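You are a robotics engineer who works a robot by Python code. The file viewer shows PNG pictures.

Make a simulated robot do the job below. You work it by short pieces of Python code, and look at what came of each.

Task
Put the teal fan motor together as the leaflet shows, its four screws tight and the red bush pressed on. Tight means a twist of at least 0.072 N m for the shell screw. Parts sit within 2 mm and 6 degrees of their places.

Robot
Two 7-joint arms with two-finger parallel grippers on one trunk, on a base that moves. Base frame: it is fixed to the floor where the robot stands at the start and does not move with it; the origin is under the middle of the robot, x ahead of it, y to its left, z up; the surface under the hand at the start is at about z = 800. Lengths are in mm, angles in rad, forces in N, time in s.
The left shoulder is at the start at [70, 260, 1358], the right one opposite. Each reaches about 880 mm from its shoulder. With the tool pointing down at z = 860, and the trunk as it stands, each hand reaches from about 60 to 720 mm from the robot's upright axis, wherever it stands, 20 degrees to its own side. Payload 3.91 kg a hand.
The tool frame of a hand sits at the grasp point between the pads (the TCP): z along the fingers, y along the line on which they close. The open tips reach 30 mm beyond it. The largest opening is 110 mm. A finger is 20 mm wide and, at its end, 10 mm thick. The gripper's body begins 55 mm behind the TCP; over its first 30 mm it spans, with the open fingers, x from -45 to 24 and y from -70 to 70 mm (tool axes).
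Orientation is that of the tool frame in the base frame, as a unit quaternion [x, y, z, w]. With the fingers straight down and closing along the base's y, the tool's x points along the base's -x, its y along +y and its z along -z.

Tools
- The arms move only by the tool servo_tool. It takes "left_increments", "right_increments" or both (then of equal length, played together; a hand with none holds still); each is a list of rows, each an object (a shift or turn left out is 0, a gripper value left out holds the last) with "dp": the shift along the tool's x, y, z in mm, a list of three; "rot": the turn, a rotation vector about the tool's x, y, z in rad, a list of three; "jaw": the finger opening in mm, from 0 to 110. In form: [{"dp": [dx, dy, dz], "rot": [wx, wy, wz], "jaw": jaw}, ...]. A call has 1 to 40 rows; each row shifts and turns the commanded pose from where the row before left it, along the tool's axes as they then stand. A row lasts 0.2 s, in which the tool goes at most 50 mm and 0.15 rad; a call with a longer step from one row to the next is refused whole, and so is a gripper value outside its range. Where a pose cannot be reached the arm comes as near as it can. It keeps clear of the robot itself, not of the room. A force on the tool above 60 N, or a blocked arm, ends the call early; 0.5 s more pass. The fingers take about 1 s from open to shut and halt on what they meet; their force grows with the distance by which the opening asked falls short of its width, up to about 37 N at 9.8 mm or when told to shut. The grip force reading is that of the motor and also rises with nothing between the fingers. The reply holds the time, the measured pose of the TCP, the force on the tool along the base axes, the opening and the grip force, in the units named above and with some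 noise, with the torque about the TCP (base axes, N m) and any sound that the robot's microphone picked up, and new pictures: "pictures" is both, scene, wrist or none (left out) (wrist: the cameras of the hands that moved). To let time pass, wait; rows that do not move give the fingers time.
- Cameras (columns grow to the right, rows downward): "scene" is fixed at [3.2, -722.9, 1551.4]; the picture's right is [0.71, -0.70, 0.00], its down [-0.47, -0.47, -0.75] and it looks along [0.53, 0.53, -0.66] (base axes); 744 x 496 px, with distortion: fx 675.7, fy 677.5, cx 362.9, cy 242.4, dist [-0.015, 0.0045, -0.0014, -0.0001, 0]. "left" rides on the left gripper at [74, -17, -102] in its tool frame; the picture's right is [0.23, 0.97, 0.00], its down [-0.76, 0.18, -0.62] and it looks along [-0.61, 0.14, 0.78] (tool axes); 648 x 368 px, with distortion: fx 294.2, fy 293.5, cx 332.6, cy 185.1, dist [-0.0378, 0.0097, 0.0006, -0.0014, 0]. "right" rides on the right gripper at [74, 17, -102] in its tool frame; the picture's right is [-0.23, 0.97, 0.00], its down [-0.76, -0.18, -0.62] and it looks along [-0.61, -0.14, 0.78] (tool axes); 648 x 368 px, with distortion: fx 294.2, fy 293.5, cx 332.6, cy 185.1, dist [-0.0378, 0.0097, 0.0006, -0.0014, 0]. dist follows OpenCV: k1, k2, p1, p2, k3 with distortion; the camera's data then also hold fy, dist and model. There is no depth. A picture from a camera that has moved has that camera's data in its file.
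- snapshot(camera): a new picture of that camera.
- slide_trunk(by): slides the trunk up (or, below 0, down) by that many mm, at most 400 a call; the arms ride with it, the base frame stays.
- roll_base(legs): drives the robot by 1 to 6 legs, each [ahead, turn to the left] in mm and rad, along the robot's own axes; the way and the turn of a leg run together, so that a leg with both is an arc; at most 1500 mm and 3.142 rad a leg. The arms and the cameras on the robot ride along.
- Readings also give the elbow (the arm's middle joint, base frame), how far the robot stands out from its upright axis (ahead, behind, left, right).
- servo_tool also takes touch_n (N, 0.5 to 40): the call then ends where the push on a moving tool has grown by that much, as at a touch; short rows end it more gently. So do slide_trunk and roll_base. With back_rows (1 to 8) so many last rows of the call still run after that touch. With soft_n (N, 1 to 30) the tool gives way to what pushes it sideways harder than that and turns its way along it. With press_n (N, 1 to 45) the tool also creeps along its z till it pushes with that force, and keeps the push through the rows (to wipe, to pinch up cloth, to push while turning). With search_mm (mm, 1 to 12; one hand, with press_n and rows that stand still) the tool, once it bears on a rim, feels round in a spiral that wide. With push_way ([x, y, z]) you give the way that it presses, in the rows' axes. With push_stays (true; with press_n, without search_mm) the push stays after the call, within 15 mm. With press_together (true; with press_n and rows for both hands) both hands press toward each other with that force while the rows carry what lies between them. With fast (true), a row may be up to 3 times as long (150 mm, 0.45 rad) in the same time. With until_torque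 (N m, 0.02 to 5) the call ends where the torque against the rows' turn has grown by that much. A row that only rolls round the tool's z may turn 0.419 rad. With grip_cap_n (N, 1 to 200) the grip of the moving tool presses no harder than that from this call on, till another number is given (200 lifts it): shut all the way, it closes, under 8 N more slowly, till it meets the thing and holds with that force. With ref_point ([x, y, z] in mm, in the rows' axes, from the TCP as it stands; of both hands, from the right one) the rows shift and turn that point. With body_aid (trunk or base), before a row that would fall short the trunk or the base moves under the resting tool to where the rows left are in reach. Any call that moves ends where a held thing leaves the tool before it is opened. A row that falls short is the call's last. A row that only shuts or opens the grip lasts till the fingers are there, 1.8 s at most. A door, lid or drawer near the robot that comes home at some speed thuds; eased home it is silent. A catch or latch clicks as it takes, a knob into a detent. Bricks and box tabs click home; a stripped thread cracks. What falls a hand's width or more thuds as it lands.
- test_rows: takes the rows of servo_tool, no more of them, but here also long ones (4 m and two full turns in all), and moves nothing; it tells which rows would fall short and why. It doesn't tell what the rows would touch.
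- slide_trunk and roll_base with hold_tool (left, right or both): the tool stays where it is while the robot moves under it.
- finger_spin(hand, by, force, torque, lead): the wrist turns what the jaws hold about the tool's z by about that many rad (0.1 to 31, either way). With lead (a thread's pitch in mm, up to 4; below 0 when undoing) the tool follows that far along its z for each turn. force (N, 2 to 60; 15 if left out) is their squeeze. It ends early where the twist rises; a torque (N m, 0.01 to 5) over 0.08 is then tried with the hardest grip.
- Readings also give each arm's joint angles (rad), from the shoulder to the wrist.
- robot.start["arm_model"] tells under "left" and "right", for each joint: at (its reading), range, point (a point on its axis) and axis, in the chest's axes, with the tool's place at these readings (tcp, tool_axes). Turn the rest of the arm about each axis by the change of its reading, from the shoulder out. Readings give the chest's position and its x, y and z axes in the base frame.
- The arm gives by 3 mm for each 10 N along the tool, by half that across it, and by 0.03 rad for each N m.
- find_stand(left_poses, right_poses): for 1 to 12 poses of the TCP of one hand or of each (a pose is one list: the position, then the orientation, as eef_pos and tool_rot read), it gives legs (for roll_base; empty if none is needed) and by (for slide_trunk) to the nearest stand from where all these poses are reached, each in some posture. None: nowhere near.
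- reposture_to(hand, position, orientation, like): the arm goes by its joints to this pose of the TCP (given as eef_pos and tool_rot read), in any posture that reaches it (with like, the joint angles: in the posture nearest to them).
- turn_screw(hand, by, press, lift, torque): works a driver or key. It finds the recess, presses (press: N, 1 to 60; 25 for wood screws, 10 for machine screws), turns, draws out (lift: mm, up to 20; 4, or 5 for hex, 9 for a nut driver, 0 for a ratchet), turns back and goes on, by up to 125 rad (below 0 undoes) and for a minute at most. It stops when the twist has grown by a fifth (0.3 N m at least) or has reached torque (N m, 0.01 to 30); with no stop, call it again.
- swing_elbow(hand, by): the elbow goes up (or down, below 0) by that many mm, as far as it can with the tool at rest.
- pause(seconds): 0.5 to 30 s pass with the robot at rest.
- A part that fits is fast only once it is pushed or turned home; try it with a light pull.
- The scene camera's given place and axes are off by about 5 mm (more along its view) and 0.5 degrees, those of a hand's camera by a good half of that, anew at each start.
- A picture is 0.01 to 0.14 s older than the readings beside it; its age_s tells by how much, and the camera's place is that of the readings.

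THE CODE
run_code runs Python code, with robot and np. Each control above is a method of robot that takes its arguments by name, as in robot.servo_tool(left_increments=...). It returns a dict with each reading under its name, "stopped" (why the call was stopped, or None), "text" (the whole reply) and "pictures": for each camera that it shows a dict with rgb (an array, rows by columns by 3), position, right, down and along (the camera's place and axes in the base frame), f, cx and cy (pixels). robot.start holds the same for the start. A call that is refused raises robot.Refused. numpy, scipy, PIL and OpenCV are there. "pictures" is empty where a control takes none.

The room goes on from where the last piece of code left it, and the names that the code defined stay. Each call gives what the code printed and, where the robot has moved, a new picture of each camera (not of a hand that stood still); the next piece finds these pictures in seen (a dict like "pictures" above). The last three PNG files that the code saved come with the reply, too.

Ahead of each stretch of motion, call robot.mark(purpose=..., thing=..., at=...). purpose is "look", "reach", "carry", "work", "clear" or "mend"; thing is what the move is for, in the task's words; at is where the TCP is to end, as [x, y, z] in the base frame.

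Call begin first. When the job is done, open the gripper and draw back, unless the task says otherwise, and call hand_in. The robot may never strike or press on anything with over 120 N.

Request:
begin()

```text
The code runs in /workdir/runs/start0.
time_s: 0.0
left_eef_pos: [617.7, 213.4, 1097.7]
left_tool_rot: [0.0, 1.0, 0.0, 0.001]
left_force: [0.2, -0.1, -0.4]
left_moment: [-0.02, 0.0, -0.02]
left_opening: 109.7
left_grasp_force: 0.1
left_joint angles: [1.939, -0.41, 2.407, 1.37, 0.953, 0.457, -2.532]
left_elbow: [412.5, 130.3, 1464.9]
right_eef_pos: [556.4, -297.5, 1085.8]
right_tool_rot: [0.0, 1.0, 0.0, 0.0]
right_force: [-0.6, 0.8, 0.1]
right_moment: [0.01, 0.02, 0.02]
right_opening: 110.0
right_grasp_force: 0.1
right_joint angles: [1.648, 0.639, -1.726, 1.587, -1.459, 0.059, 2.517]
right_elbow: [387.9, -460.5, 1378.6]
trunk travel left (down, up): [-868.0, 72.0]
robot x, y, heading: [-1.0, 1.3, -0.0]
stands out: [671.0, 284.0, 335.0, 536.0]
chest position: [0.2, 0.4, 1357.6]
chest axes: [[1.0, 0.0, -0.0002], [0.0, 1.0, 0.0001], [0.0002, -0.0001, 1.0]]
at 0 s; pictures: scene, right, left
```

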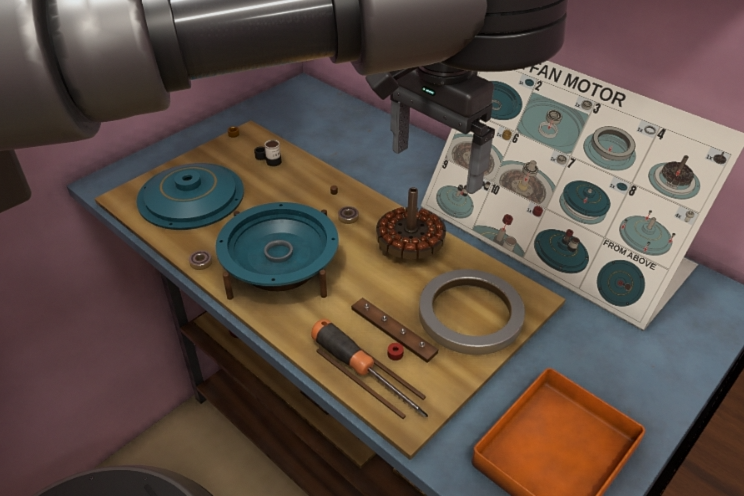

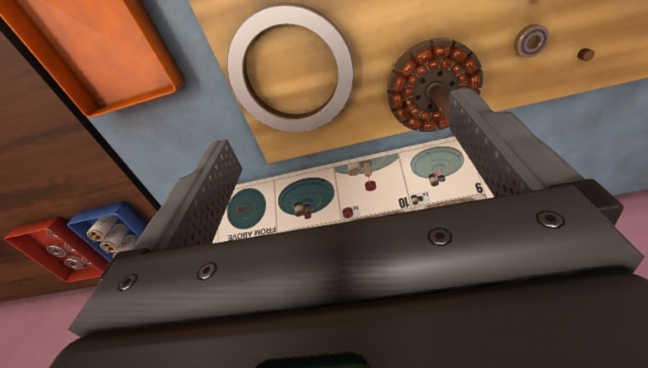

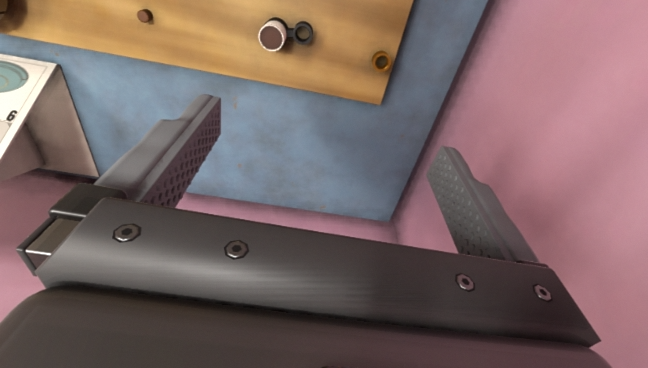

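```python
from PIL import Image
import cv2, json
print(robot.start.keys())
p=robot.start['pictures']
for k,v in p.items():
    print(k,{a:b for a,b in v.items() if a!='rgb'})
def crop(pic,box,s,name):
    im=Image.fromarray(pic['rgb'] if isinstance(pic,dict) else pic).crop(box)
    im=im.resize((im.width*s,im.height*s),Image.BICUBIC); im.save(name)
crop(p['scene'],(410,50,744,340),4,'a.png')
crop(p['scene'],(90,100,460,330),4,'b.png')
crop(p['scene'],(280,240,580,460),4,'c.png')
print(json.dumps(robot.start['arm_model']))
```

```text
dict_keys(['stopped', 'text', 'time_s', 'left_eef_pos', 'left_tool_rot', 'left_force', 'left_moment', 'left_opening', 'left_grasp_force', 'left_joint angles', 'left_elbow', 'right_eef_pos', 'right_tool_rot', 'right_force', 'right_moment', 'right_opening', 'right_grasp_force', 'right_joint angles', 'right_elbow', 'trunk travel left (down, up)', 'robot x, y, heading', 'stands out', 'chest position', 'chest axes', 'pictures', 'arm_model'])
scene {'position': array([   3.2, -722.9, 1551.4]), 'right': array([ 0.7106, -0.7036,  0.    ]), 'down': array([-0.4672, -0.4718, -0.7477]), 'along': array([ 0.5261,  0.5313, -0.664 ]), 'f': 675.7, 'cx': 362.9, 'cy': 242.4, 'fy': 677.5, 'dist': array([-0.015 ,  0.0045, -0.0014, -0.0001,  0.    ]), 'model': 'radial', 'age_s': 0.1}
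right {'position': array([ 483.9, -277.8, 1188.4]), 'right': array([ 0.2255,  0.9742, -0.0011]), 'down': array([ 0.7627, -0.1758,  0.6225]), 'along': array([ 0.6063, -0.1413, -0.7826]), 'f': 294.2, 'cx': 332.6, 'cy': 185.1, 'fy': 293.5, 'dist': array([-0.0378,  0.0097,  0.0006, -0.0014,  0.    ]), 'model': 'radial', 'age_s': 0.08}
left {'position': array([ 544.8,  196.9, 1201.4]), 'right': array([-2.268e-01,  9.739e-01,  1.000e-04]), 'down': array([0.7611, 0.1771, 0.6241]), 'along': array([ 0.6077,  0.1416, -0.7813]), 'f': 294.2, 'cx': 332.6, 'cy': 185.1, 'fy': 293.5, 'dist': array([-0.0378,  0.0097,  0.0006, -0.0014,  0.    ]), 'model': 'radial', 'age_s': 0.096}
{"left": {"at": [1.93836, -0.40998, 2.40768, 1.37043, 0.9533, 0.4578, -2.53282], "range": [[-1.15192, 2.96706], [-0.40143, 2.56563], [-2.56563, 2.56563], [0.03491, 2.51327], [-1.46608, 1.46608], [-2.00713, 2.00713], [-3.00197, 3.00197]], "point": [[69.7, 188.0, 0.1], [69.7, 260.3, 0.1], [166.9, 215.1, 37.5], [409.5, 128.5, 106.4], [589.3, 233.9, -0.5], [617.4, 214.3, -70.0], [617.4, 214.3, -125.0]], "axis": [[0.0, -1.0, 0.0001], [-0.3596, 0.0001, 0.9331], [-0.8558, 0.3986, -0.3298], [0.0353, 0.6811, 0.7313], [-0.7359, 0.5129, -0.4421], [0.5718, 0.8204, 0.0], [-0.0001, 0.0001, 1.0]], "slides": [false, false, false, false, false, false, false], "tcp": [617.4, 214.3, -260.0], "tool_axes": [[-1.0, -0.0001, -0.0001], [-0.0001, 1.0, -0.0001], [0.0001, -0.0001, -1.0]]}, "right": {"at": [1.64672, 0.63914, -1.72613, 1.58616, -1.45997, 0.05934, 2.51642], "range": [[-1.15192, 2.96706], [-0.40143, 2.56563], [-2.56563, 2.56563], [0.03491, 2.51327], [-1.46608, 1.46608], [-2.00713, 2.00713], [-3.00197, 3.00197]], "point": [[69.7, -187.6, 0.1], [69.7, -260.0, 0.1], [160.6, -327.7, 7.1], [391.1, -461.1, 19.9], [552.4, -293.1, -3.9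], [556.2, -295.8, -81.3], [556.2, -295.8, -136.3]], "axis": [[0.0, -1.0, 0.0001], [0.0761, -0.0001, -0.9971], [0.8002, -0.5965, 0.0612], [0.0168, 0.1243, 0.9921], [0.8094, -0.5842, 0.0595], [0.5853, 0.8108, 0.0], [0.0002, -0.0001, -1.0]], "slides": [false, false, false, false, false, false, false], "tcp": [556.2, -295.8, -271.3], "tool_axes": [[-1.0, 0.0001, -0.0002], [0.0001, 1.0, -0.0001], [0.0002, -0.0001, -1.0]]}}
at 0 s; pictures: a.png, b.png, c.png
```

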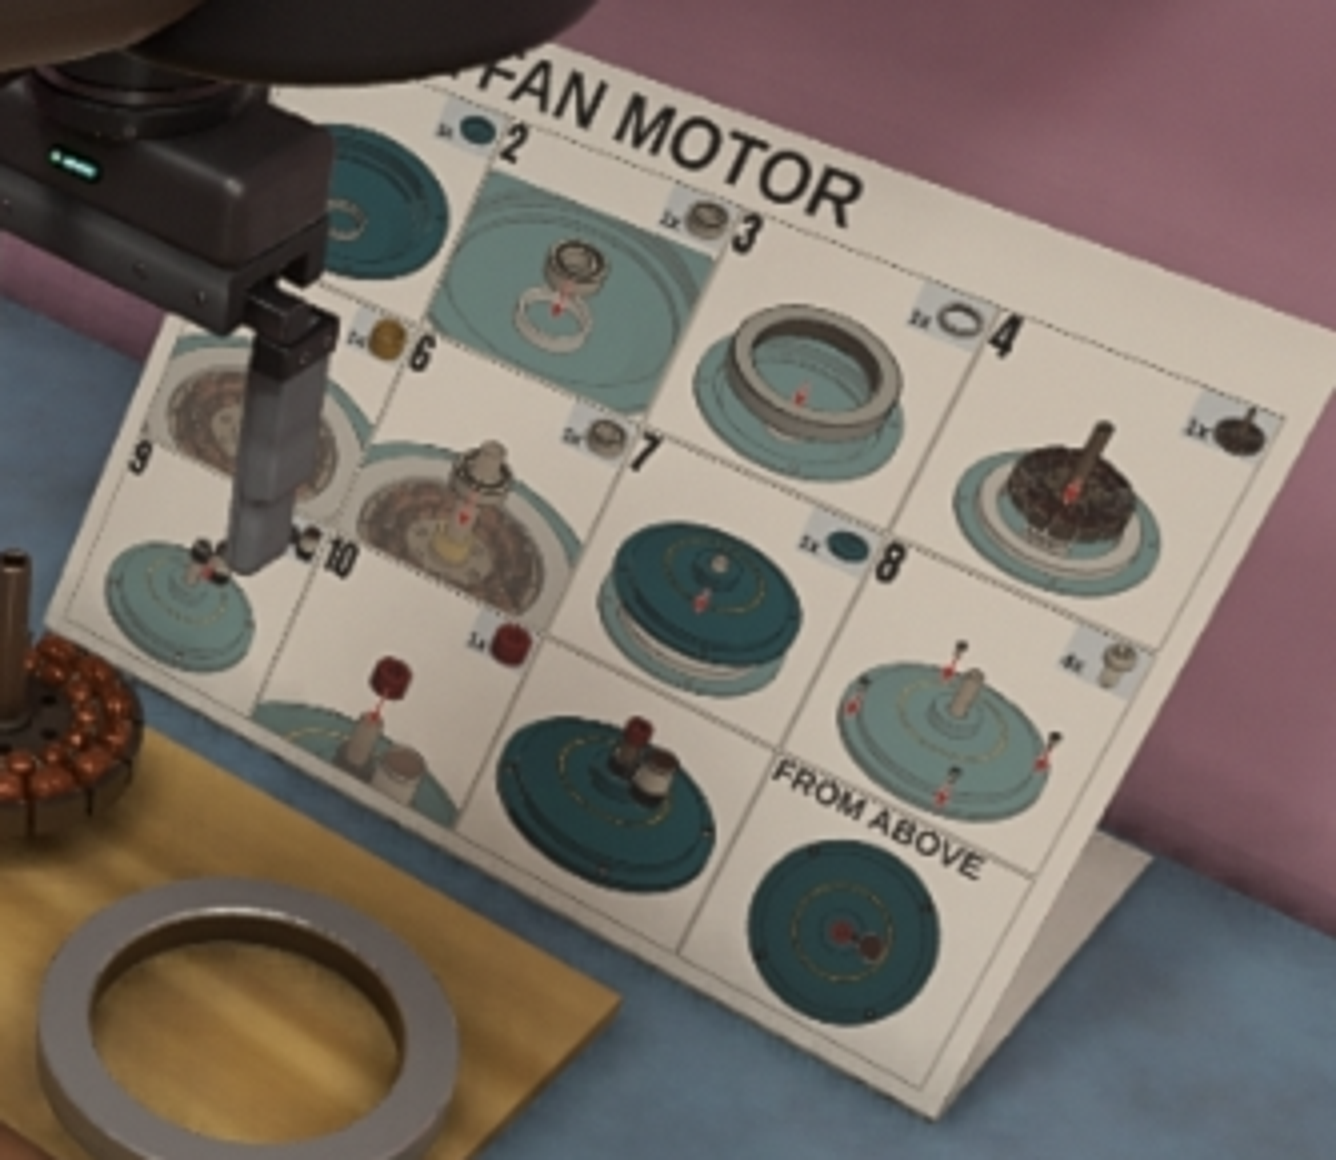

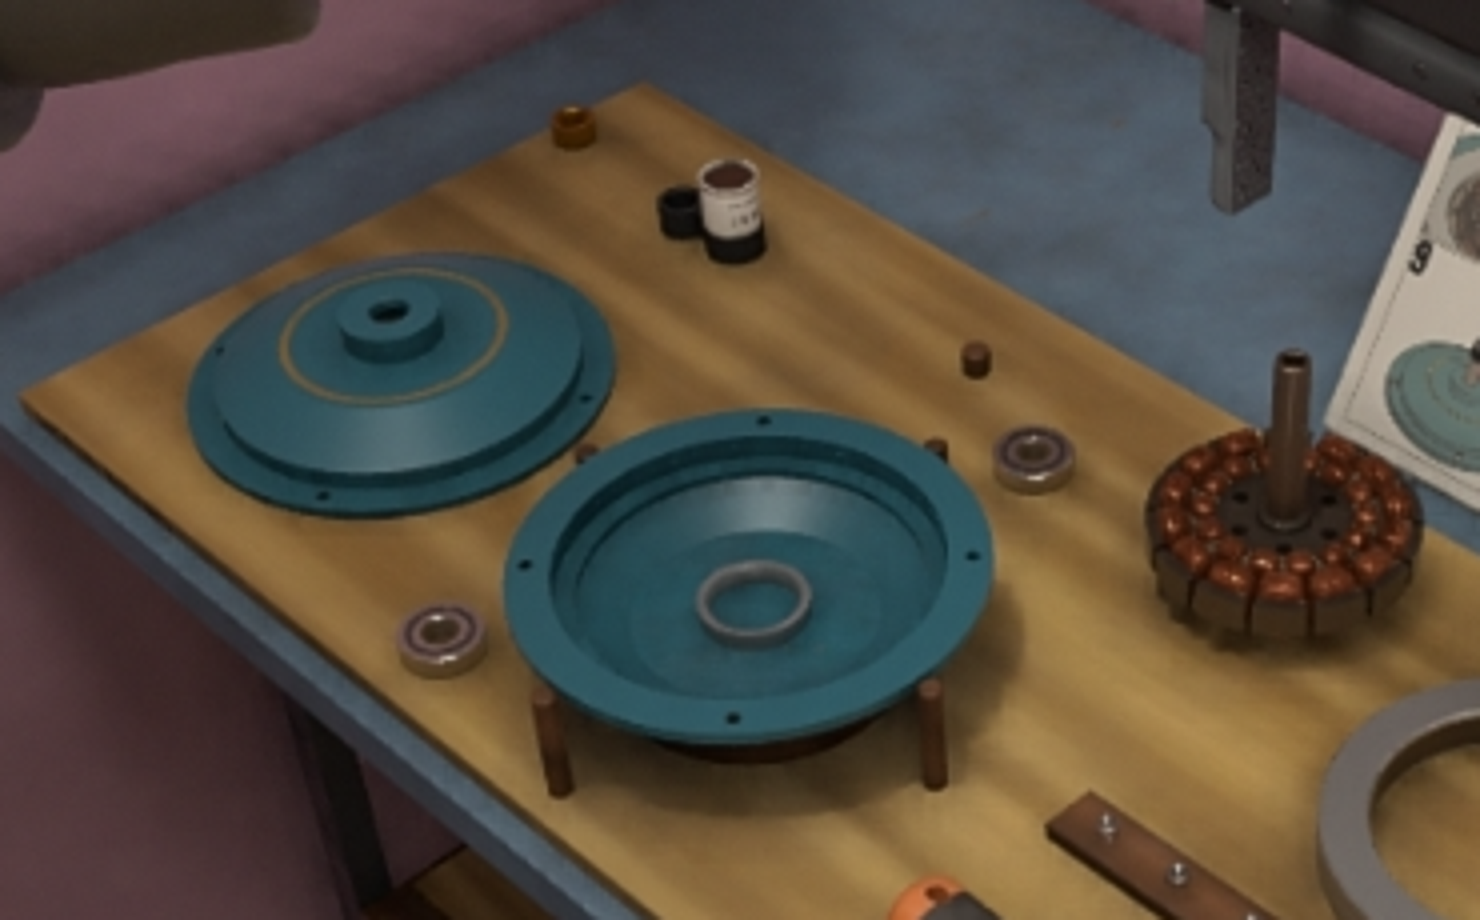

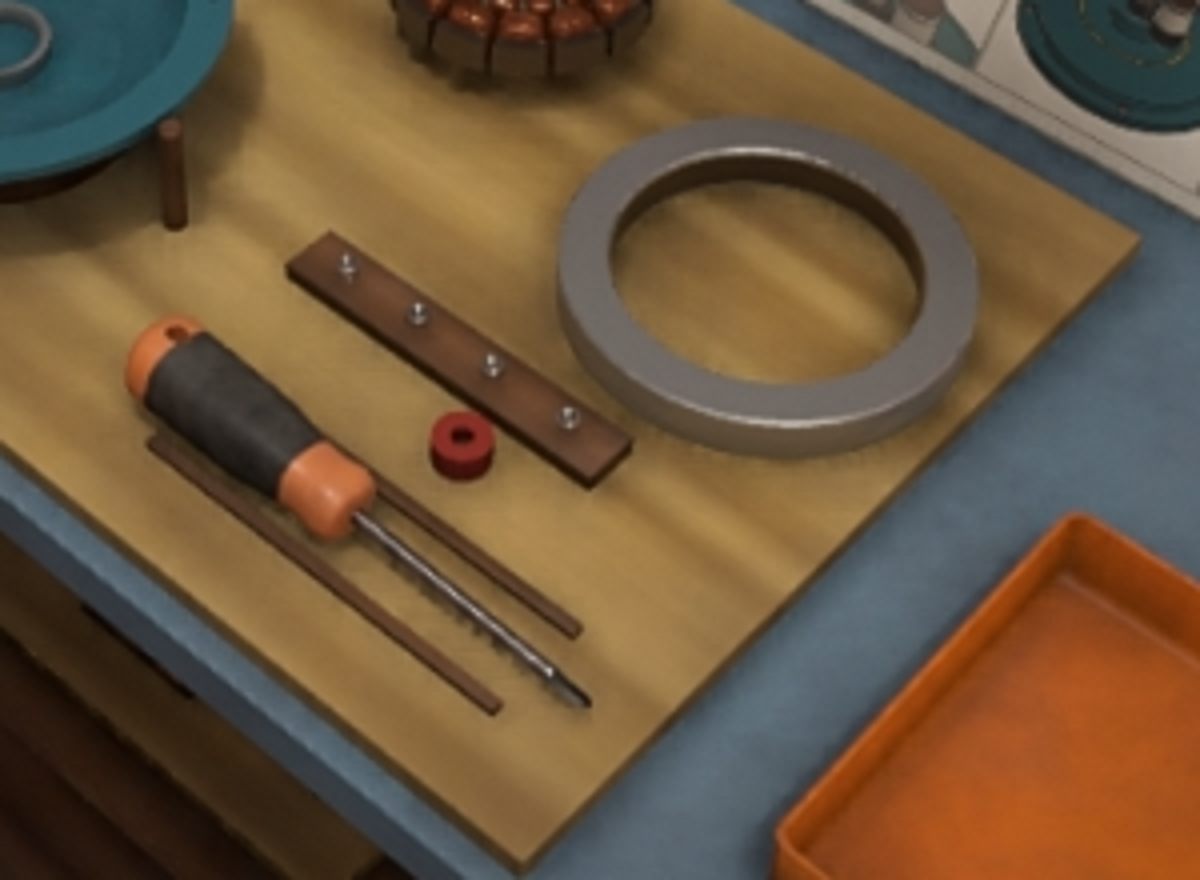

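```python
from scipy.spatial.transform import Rotation as R
from scipy.optimize import least_squares
def avg(cam,n=8):
    acc=[]
    for i in range(n):
        r=robot.snapshot(camera=cam)
        pic=r['pictures'][cam]
        acc.append(pic['rgb'].astype(float))
    pic=dict(pic); pic['rgb']=np.clip(np.mean(acc,0),0,255).astype(np.uint8); pic['f32']=np.mean(acc,0).astype(np.float32)
    pic['read']={k:v for k,v in r.items() if k not in('pictures','text')}
    return pic
def KD(pic):
    return np.array([[pic['f'],0,pic['cx']],[0,pic['fy'],pic['cy']],[0,0,1.]]),np.array(pic['dist'],float)
def Rc(pic):
    M=np.array([pic['right'],pic['down'],pic['along']],float)
    U,S,V=np.linalg.svd(M); return U@V
def proj(pic,P):
    P=np.asarray(P,float); sh=P.shape[:-1]
    Q=(P.reshape(-1,3)-pic['position'])@Rc(pic).T
    x=Q[:,0]/Q[:,2]; y=Q[:,1]/Q[:,2]
    k1,k2,p1,p2,k3=pic['dist']; r2=x*x+y*y
    f=1+k1*r2+k2*r2*r2+k3*r2**3
    xd=x*f+2*p1*x*y+p2*(r2+2*x*x); yd=y*f+p1*(r2+2*y*y)+2*p2*x*y
    return np.stack([pic['f']*xd+pic['cx'],pic['fy']*yd+pic['cy']],-1).reshape(sh+(2,))
def ray(pic,uv):
    K,D=KD(pic)
    xy=cv2.undistortPoints(np.array(uv,float).reshape(-1,1,2),K,D).reshape(-1,2)
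    d=np.c_[xy,np.ones(len(xy))]@Rc(pic)
    d/=np.linalg.norm(d,axis=1)[:,None]
    return d if np.ndim(uv)>1 else d[0]
def atz(pic,uv,z):
    d=ray(pic,uv); t=(z-pic['position'][2])/d[...,2]
    return pic['position']+d*np.asarray(t)[...,None]
def tri(*obs):
    A=np.zeros((3,3)); b=np.zeros(3)
    for pic,uv in obs:
        d=ray(pic,uv); M=np.eye(3)-np.outer(d,d); A+=M; b+=M@pic['position']
    X=np.linalg.solve(A,b)
    return X,[np.round(proj(pic,X)-uv,2) for pic,uv in obs]
def ortho(pic,x0,x1,y0,y1,z,s,name=None,grid=20):
    # top view: up = +x, left = +y
    xs=np.arange(x1,x0,-1/s); ys=np.arange(y1,y0,-1/s)
    Y,X=np.meshgrid(ys,xs); P=np.stack([X,Y,np.full_like(X,z)],-1)
    uv=proj(pic,P).astype(np.float32)
    im=cv2.remap(pic['rgb'],uv[...,0],uv[...,1],cv2.INTER_CUBIC)
    im=np.ascontiguousarray(im)
    if grid:
        for x in np.arange(np.ceil(x0/grid)*grid,x1,grid):
            r=int(round((x1-x)*s)); cv2.line(im,(0,r),(8,r),(255,255,0),1); cv2.putText(im,'%d'%x,(10,r+4),0,0.4,(255,255,0),1)
            for y in np.arange(np.ceil(y0/grid)*grid,y1,grid):
                cv2.circle(im,(int(round((y1-y)*s)),r),1,(0,255,255),-1)
        for y in np.arange(np.ceil(y0/grid)*grid,y1,grid):
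            c=int(round((y1-y)*s)); cv2.line(im,(c,0),(c,8),(255,255,0),1); cv2.putText(im,'%d'%y,(c-12,20),0,0.35,(255,255,0),1)
    if name: Image.fromarray(im).save(name)
    return im
S0=avg('scene',10); R0=avg('right',6); L0=avg('left',6)
print(S0['read']['time_s'],L0['read']['time_s'])
ortho(S0,260,680,-450,280,805,2,'a.png',grid=50)
crop(R0,(200,0,648,260),3,'b.png')
crop(L0,(0,0,450,180),3,'c.png')
```

```text
Traceback (most recent call last):
  File "code2", line 58, in <module>
    print(S0['read']['time_s'],L0['read']['time_s'])
          ~~~~~~~~~~^^^^^^^^^^
KeyError: 'time_s'
at 0 s; pictures: none, as the robot has not moved
```

```python
print(S0['read'])
ortho(S0,260,680,-450,280,805,2,'a.png',grid=50)
crop(R0,(200,0,648,260),3,'b.png')
crop(L0,(0,0,450,180),3,'c.png')
```

```text
{'stopped': None, 'taken': ''}
at 0 s; pictures: a.png, b.png, c.png
```

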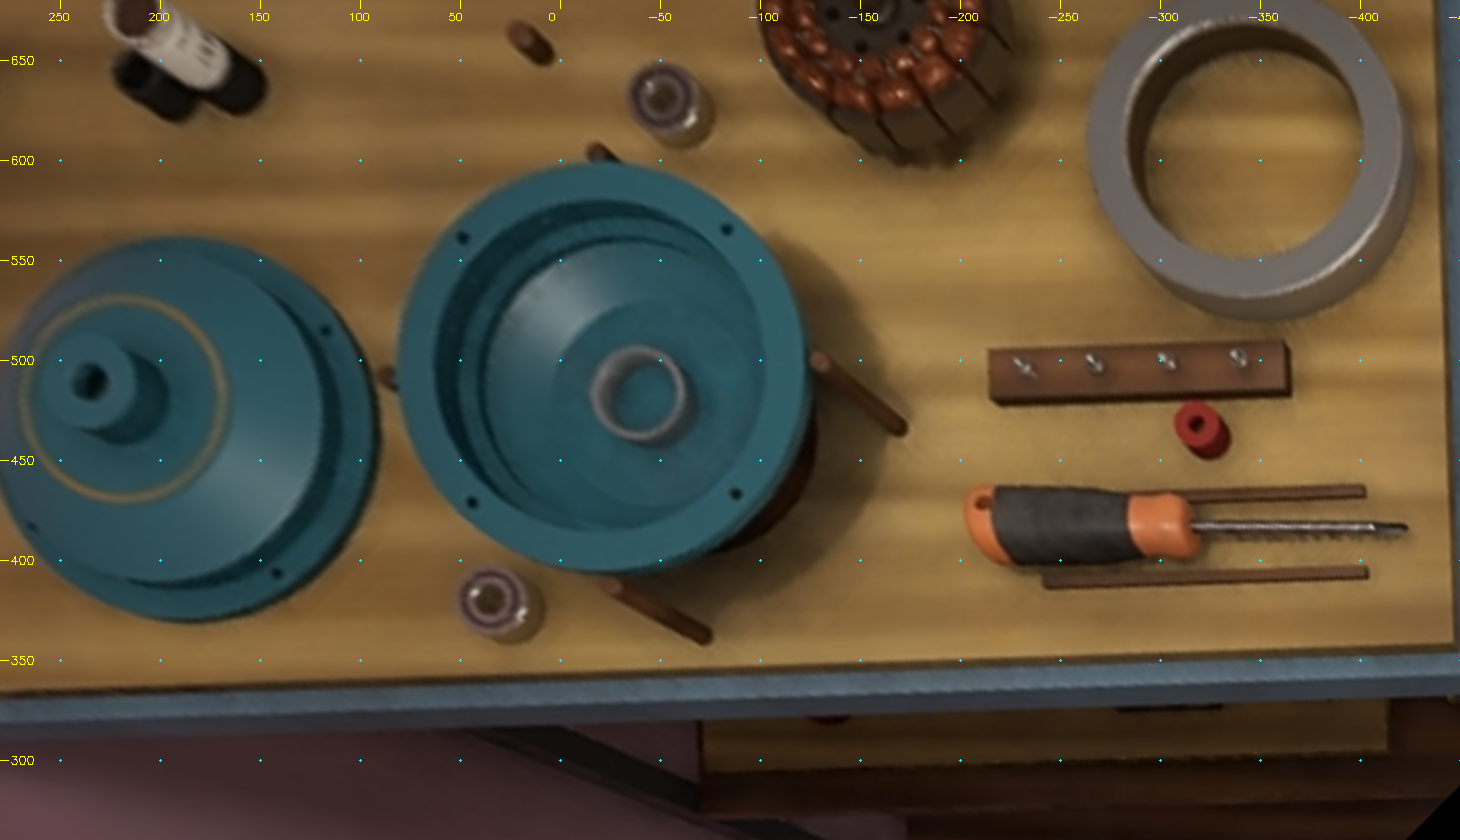

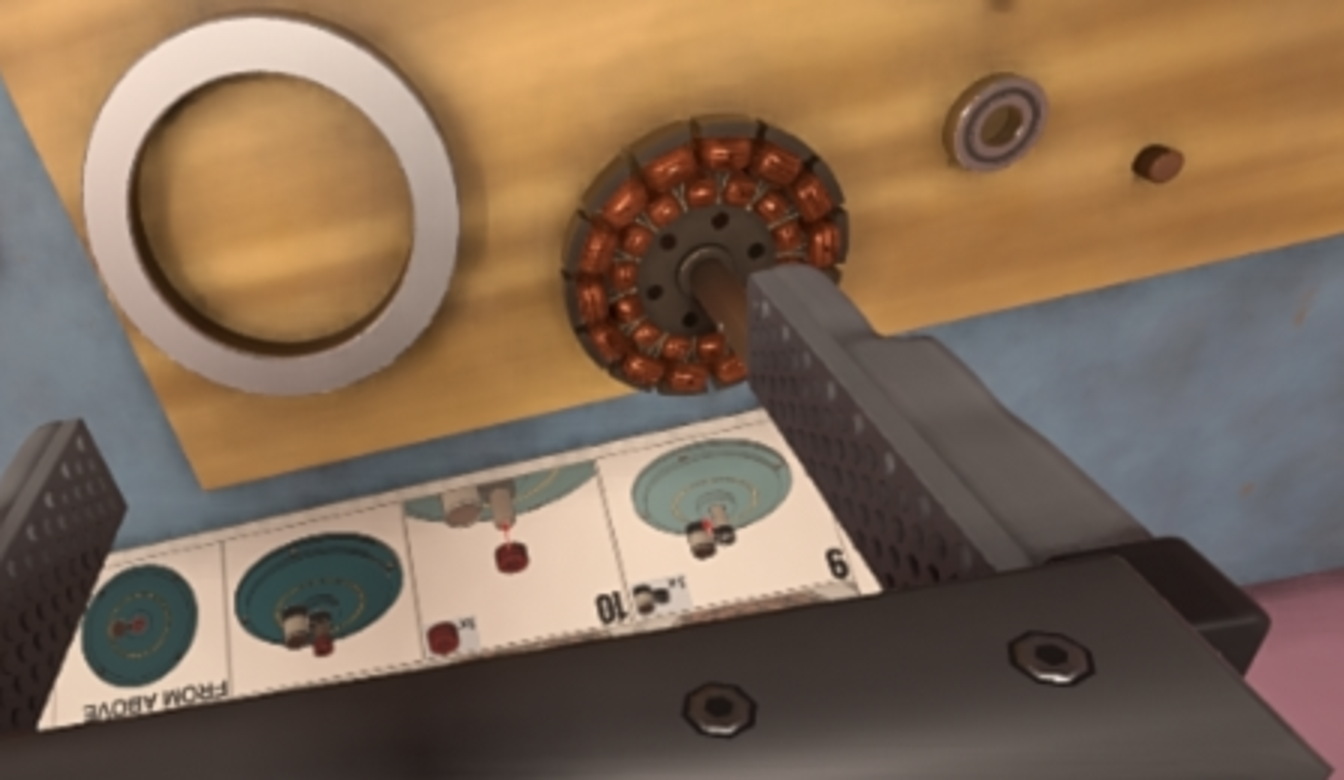

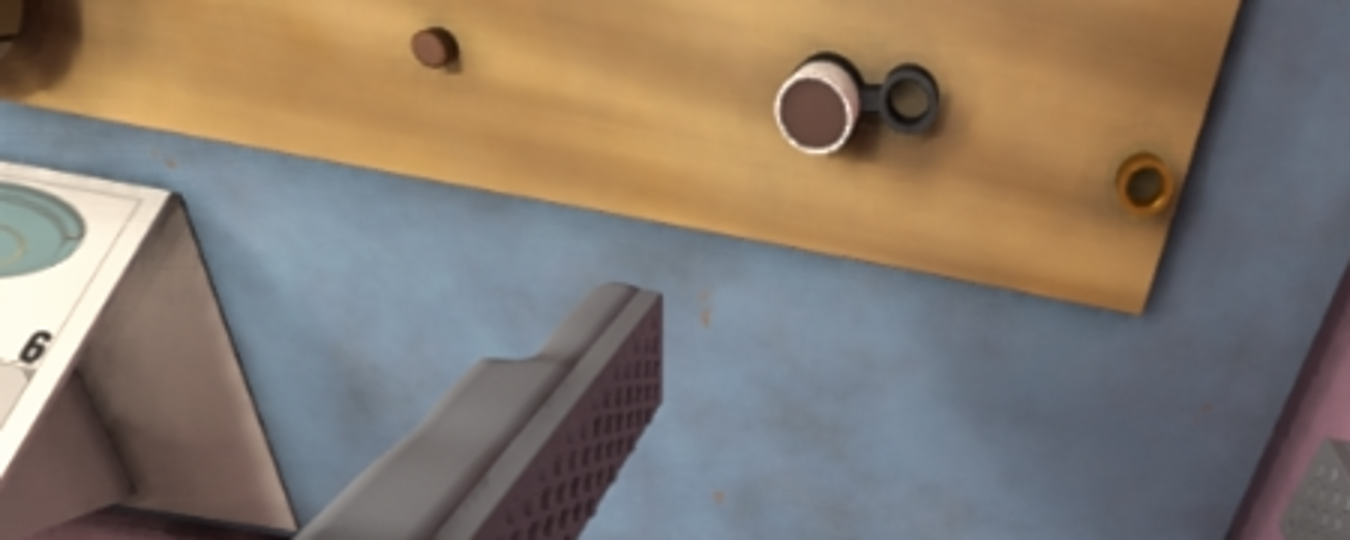

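```python
def zoom(pic,c,h,s,name=None,tick=10,marks=(),gain=1.0):
    # crop with pixel-index ticks (pixel centres at integer coords)
    img=pic['rgb'] if isinstance(pic,dict) else pic
    hx,hy=(h,h) if np.isscalar(h) else h
    x0,y0=c[0]-hx,c[1]-hy
    M=np.array([[s,0,-x0*s],[0,s,-y0*s]],float)
    im=cv2.warpAffine(img,M,(int(2*hx*s),int(2*hy*s)),flags=cv2.INTER_CUBIC)
    if gain!=1: im=(255*np.clip(im/255.,0,1)**(1/gain)).astype(np.uint8)
    if tick:
        for x in range(int(np.ceil(x0/tick)*tick),int(x0+2*hx),tick):
            X=int(round((x-x0)*s)); cv2.line(im,(X,0),(X,6),(255,255,0),1); cv2.putText(im,str(x),(X-12,18),0,0.38,(255,255,0),1)
        for y in range(int(np.ceil(y0/tick)*tick),int(y0+2*hy),tick):
            Y=int(round((y-y0)*s)); cv2.line(im,(0,Y),(6,Y),(255,255,0),1); cv2.putText(im,str(y),(8,Y+4),0,0.38,(255,255,0),1)
    for m in marks:
        m=np.asarray(m,float).reshape(-1,2)
        for q in m:
            if np.all(np.isfinite(q)) and np.abs(q).max()<3000:
                cv2.circle(im,(int(round((q[0]-x0)*s)),int(round((q[1]-y0)*s))),1,(0,255,0),-1)
    if name: Image.fromarray(im).save(name)
    return im
def sheet(ims,name,cols=3):
    H=max(i.shape[0] for i in ims); W=max(i.shape[1] for i in ims)
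    rows=(len(ims)+cols-1)//cols
    out=np.zeros((rows*(H+2),cols*(W+2),3),np.uint8)
    for k,i in enumerate(ims):
        r,c=divmod(k,cols); out[r*(H+2):r*(H+2)+i.shape[0],c*(W+2):c*(W+2)+i.shape[1]]=i
    Image.fromarray(out).save(name)
# leaflet: known corners of panel grid
src=np.float32([[410+1283/4,50+418/4],[410+920/4,50+1088/4],[410+62/4,50+610/4],[410+506/4,50+122/4]])
dst=np.float32([[1400,100],[1400,1150],[0,1150],[350,100]])
H=cv2.getPerspectiveTransform(src-0.5,dst)
Image.fromarray(cv2.warpPerspective(S0['rgb'],H,(1420,1170),flags=cv2.INTER_CUBIC)).save('a.png')
sheet([zoom(S0,(245,135),25,8),zoom(S0,(270,152),25,8),zoom(S0,(340,203),25,8),zoom(L0,(381,82),25,8),zoom(L0,(285,35),25,8),zoom(L0,(145,25),25,8),zoom(S0,(560,300),25,8),zoom(R0,(268,160),25,8),zoom(R0,(558,45),(50,40),4)],'b.png')
```

```text
at 0 s; pictures: a.png, b.png
```

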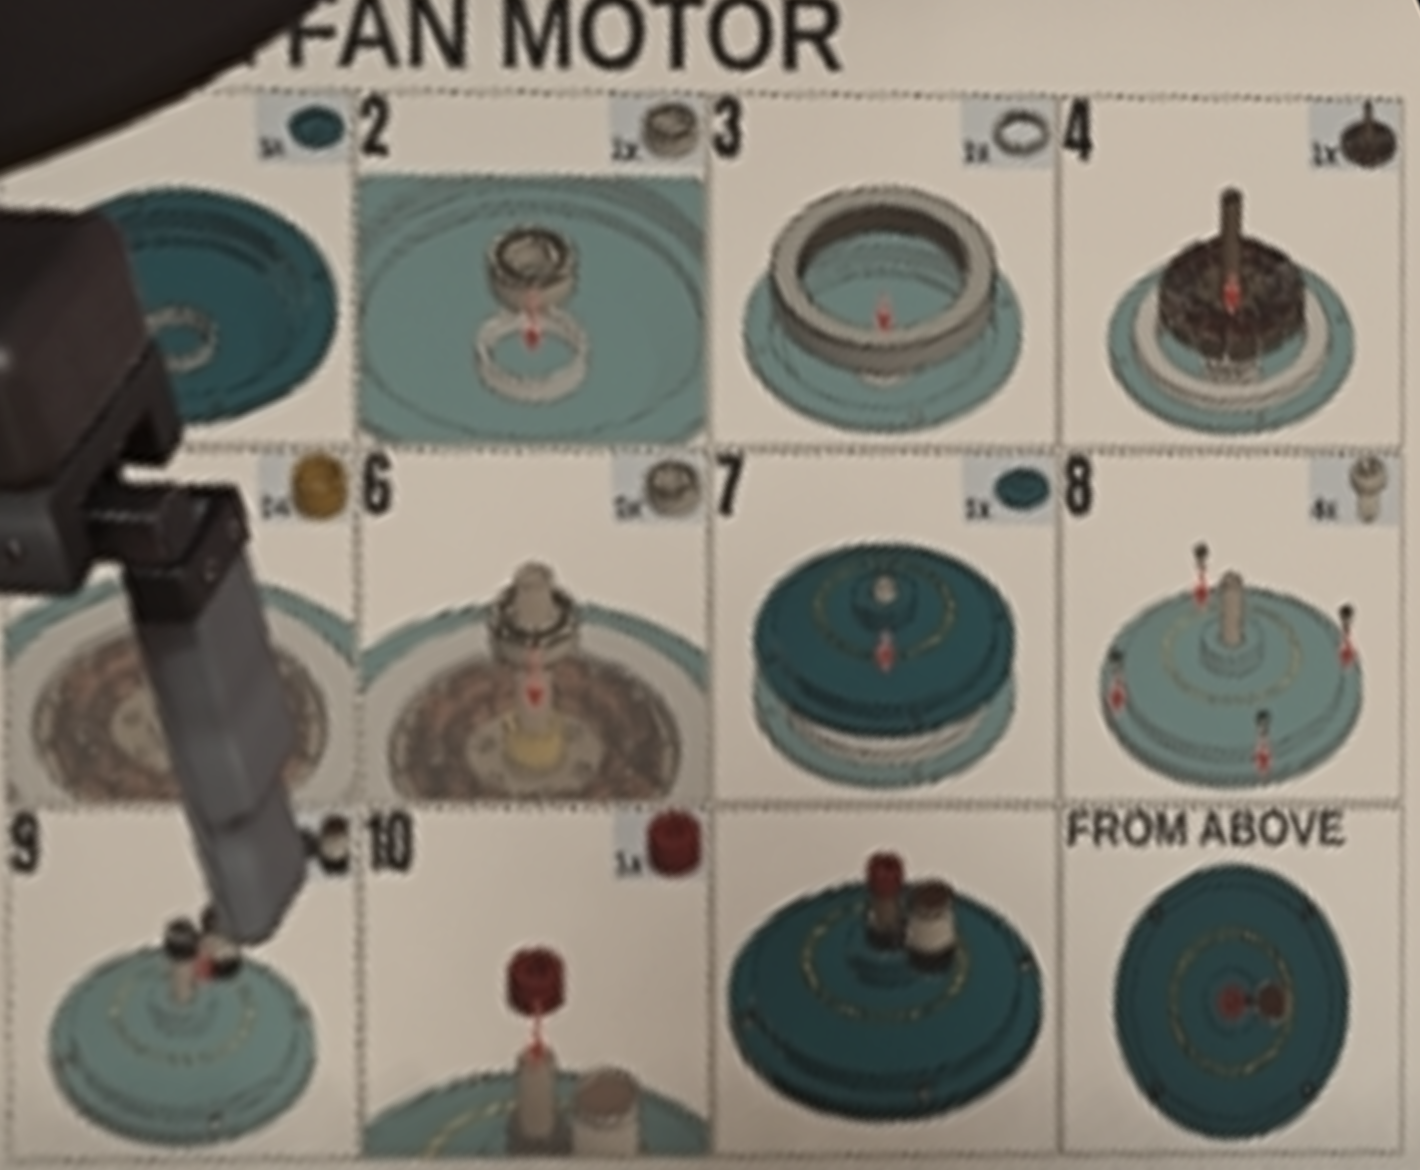

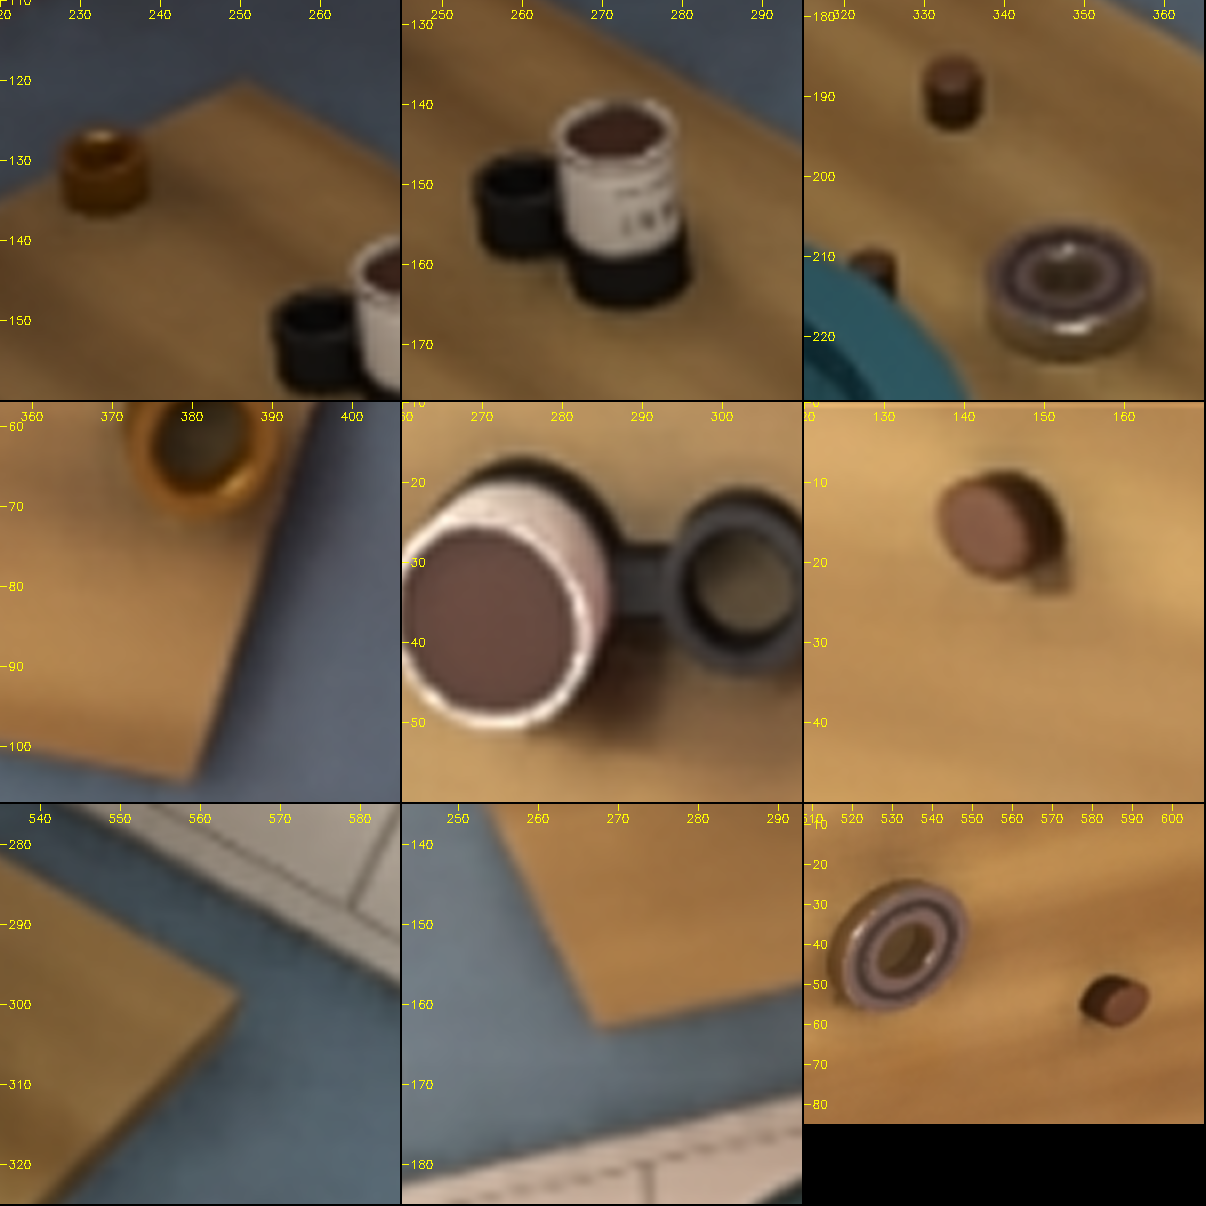

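```python
np.set_printoptions(precision=2,suppress=True,linewidth=160)
print('corner L',tri((S0,(250.7,120)),(L0,(380,104.5))))
print('corner R',tri((S0,(565,299)),(R0,(268,163.3))))
print('peg top',tri((S0,(333.7,187.3)),(L0,(143,15.8)),(R0,(588.4,54.8))))
print('peg top LR',tri((L0,(143,15.8)),(R0,(588.4,54.8))))
print('cap top',tri((S0,(271.6,143.4)),(L0,(271.3,37.4))))
print('clip top',tri((S0,(259.8,149.3)),(L0,(302.7,33.2))))
print('spacer top',tri((S0,(232.8,129)),(L0,(381.4,62))))
print('bearing top',tri((S0,(347.8,212.5)),(R0,(533.2,42))))
sheet([zoom(S0,(278,250),(70,55),8)],'a.png',1)
sheet([zoom(S0,(412,225),45,7),zoom(R0,(436,85),55,6),zoom(S0,(472,312),58,5.5),zoom(R0,(291,68),70,4.7)],'b.png',2)
sheet([zoom(S0,(190,196),(60,45),8),zoom(S0,(396,330),(60,45),8)],'c.png',1)
```

```text
corner L (array([690.43, 298.93, 814.38]), [array([ 0.43, -0.16]), array([ 0.45, -0.55])])
corner R (array([ 715.08, -435.71,  809.22]), [array([-1.19,  0.9 ]), array([-0.21,  1.4 ])])
peg top (array([643.4 ,  -0.55, 825.28]), [array([-0.76,  0.45]), array([-0.18, -1.9 ]), array([-0.59,  3.06])])
peg top LR (array([642.82,  -0.17, 824.76]), [array([ 0.33, -2.46]), array([-0.41,  2.37])])
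cap top (array([628.66, 148.95, 855.76]), [array([ 0.26, -0.12]), array([ 0.27, -0.43])])
clip top (array([622.26, 180.16, 830.86]), [array([ 0.23, -0.08]), array([ 0.24, -0.35])])
spacer top (array([632.72, 279.72, 826.76]), [array([ 0.48, -0.12]), array([ 0.57, -0.63])])
bearing top (array([609.32, -73.13, 830.55]), [array([-0.56, -0.2 ]), array([-0.95,  0.59])])
at 0 s; pictures: a.png, b.png, c.png
```

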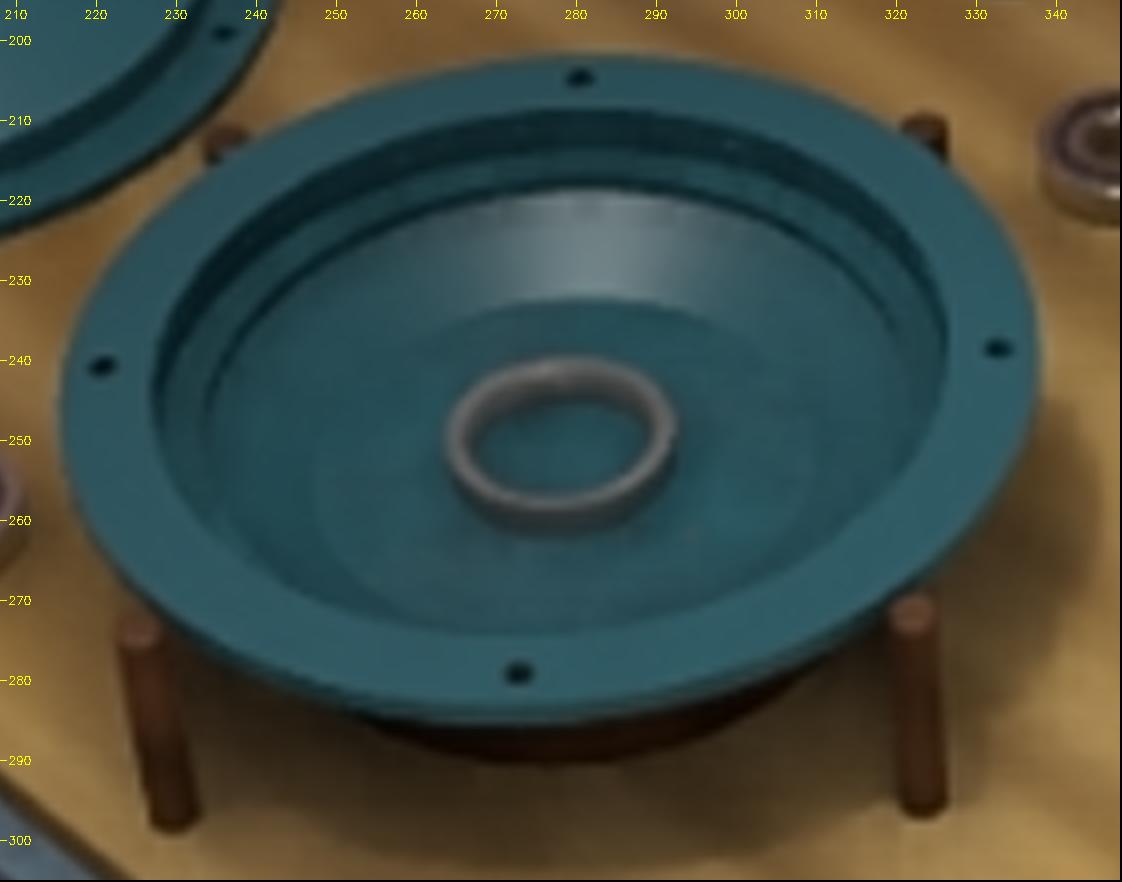

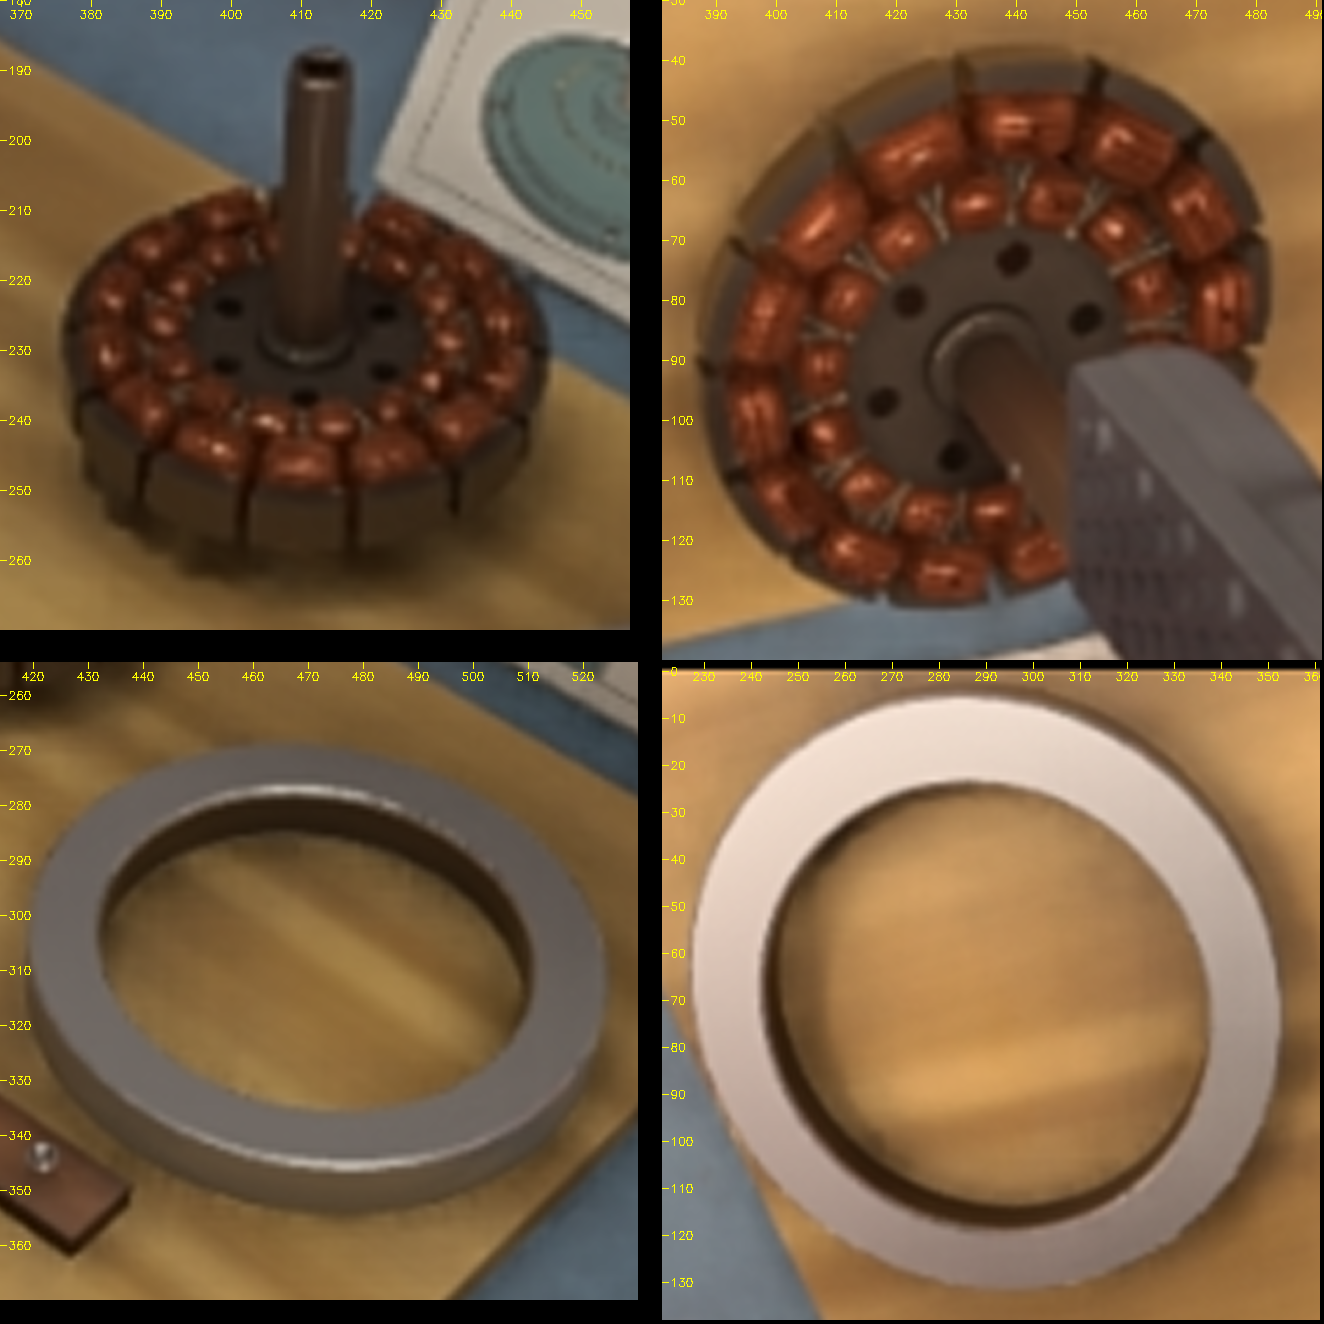

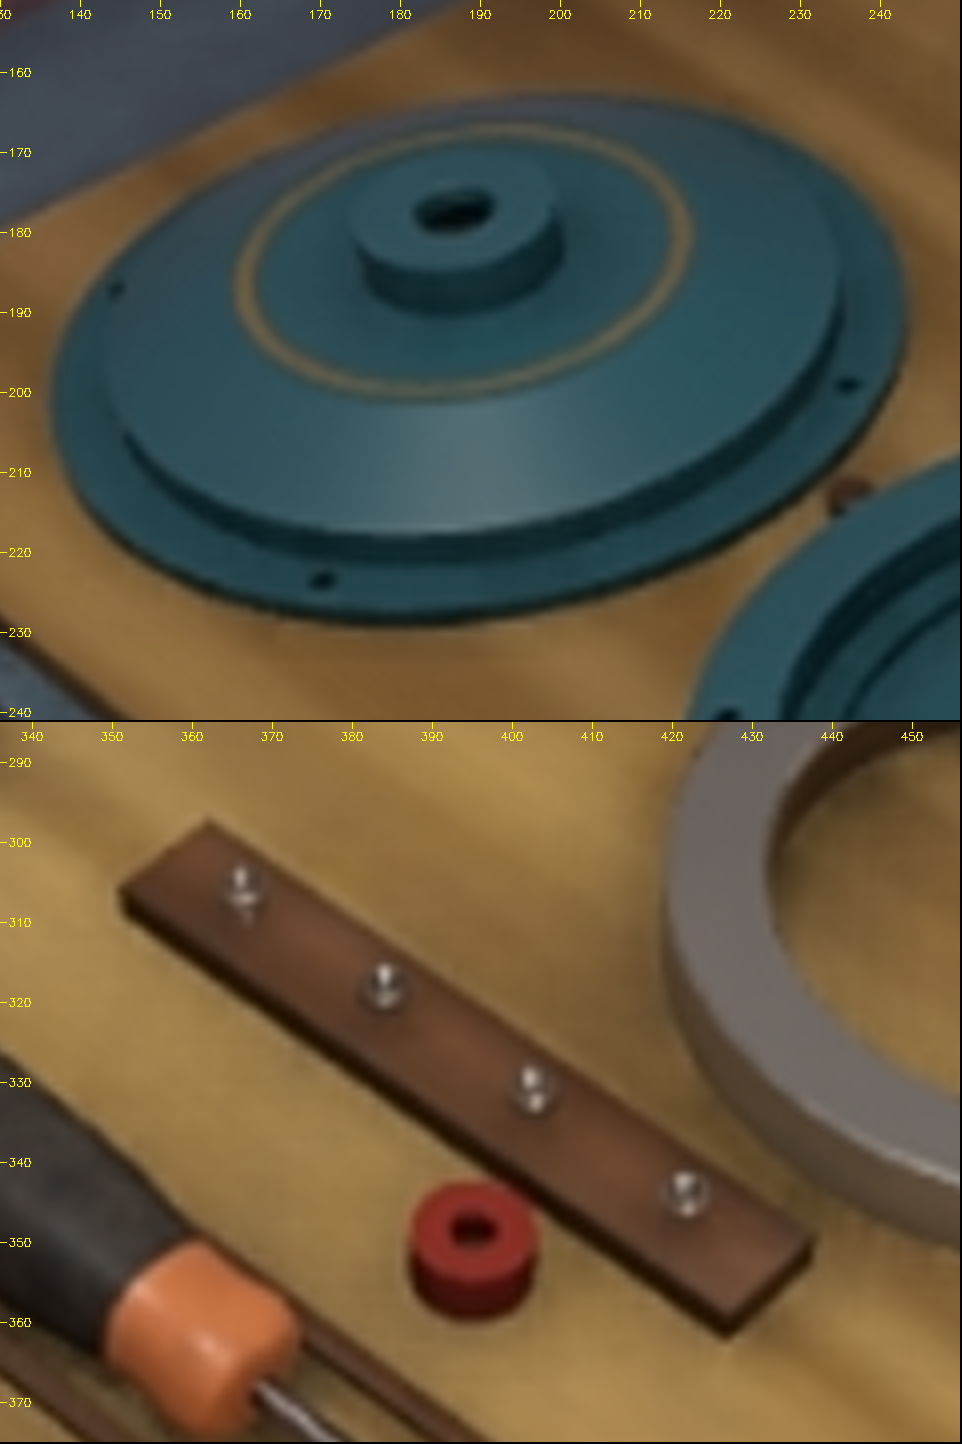

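```python
for cam in ('left','right'):
    for i in range(4):
        r=robot.snapshot(camera=cam); q=r['pictures'][cam]
        print(cam,q['position'],np.round(q['right'],4).tolist(),np.round(q['along'],4).tolist(),q['age_s'])
print(r['text'])
print([a for a in dir(robot) if not a.startswith('_')])
def tip(side,op): 
    return np.array([[sx*10,side*(op/2+t),30] for sx in (1,-1) for t in (0,10)])
st=robot.start
ims=[]
for cam,pic in (('left',L0),('right',R0)):
    T=np.array(st[cam+'_eef_pos']); Rt=R.from_quat(st[cam+'_tool_rot'])
    for side in (-1,1):
        uv=proj(pic,T+Rt.apply(tip(side,110)))
        print(cam,side,uv.round(1).tolist())
        ims.append(zoom(pic,uv.mean(0).round()+[0,15],40,8,marks=[uv],gain=1.4))
sheet(ims,'a.png',2)
```

```text
left [ 544.8  196.9 1201.4] [-0.2268, 0.9739, 0.0001] [0.6077, 0.1416, -0.7813] 0.096
left [ 544.8  196.9 1201.4] [-0.2268, 0.9739, 0.0001] [0.6077, 0.1416, -0.7813] 0.096
left [ 544.8  196.9 1201.4] [-0.2268, 0.9739, 0.0001] [0.6077, 0.1416, -0.7813] 0.096
left [ 544.8  196.9 1201.4] [-0.2268, 0.9739, 0.0001] [0.6077, 0.1416, -0.7813] 0.096
right [ 483.9 -277.8 1188.4] [0.2255, 0.9742, -0.0011] [0.6063, -0.1413, -0.7826] 0.08
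right [ 483.9 -277.8 1188.4] [0.2255, 0.9742, -0.0011] [0.6063, -0.1413, -0.7826] 0.08
right [ 483.9 -277.8 1188.4] [0.2255, 0.9742, -0.0011] [0.6063, -0.1413, -0.7826] 0.08
right [ 483.9 -277.8 1188.4] [0.2255, 0.9742, -0.0011] [0.6063, -0.1413, -0.7826] 0.08
taken
['Refused', 'start']
left -1 [[222.4, 95.3], [200.6, 90.8], [222.2, 132.2], [202.2, 128.3]]
left 1 [[438.3, 141.5], [455.6, 145.3], [422.7, 171.6], [438.9, 174.9]]
right -1 [[220.0, 143.4], [202.6, 147.2], [236.2, 173.6], [219.9, 176.8]]
right 1 [[436.2, 97.7], [458.0, 93.3], [436.9, 134.5], [456.9, 130.7]]
at 0 s; pictures: a.png
```

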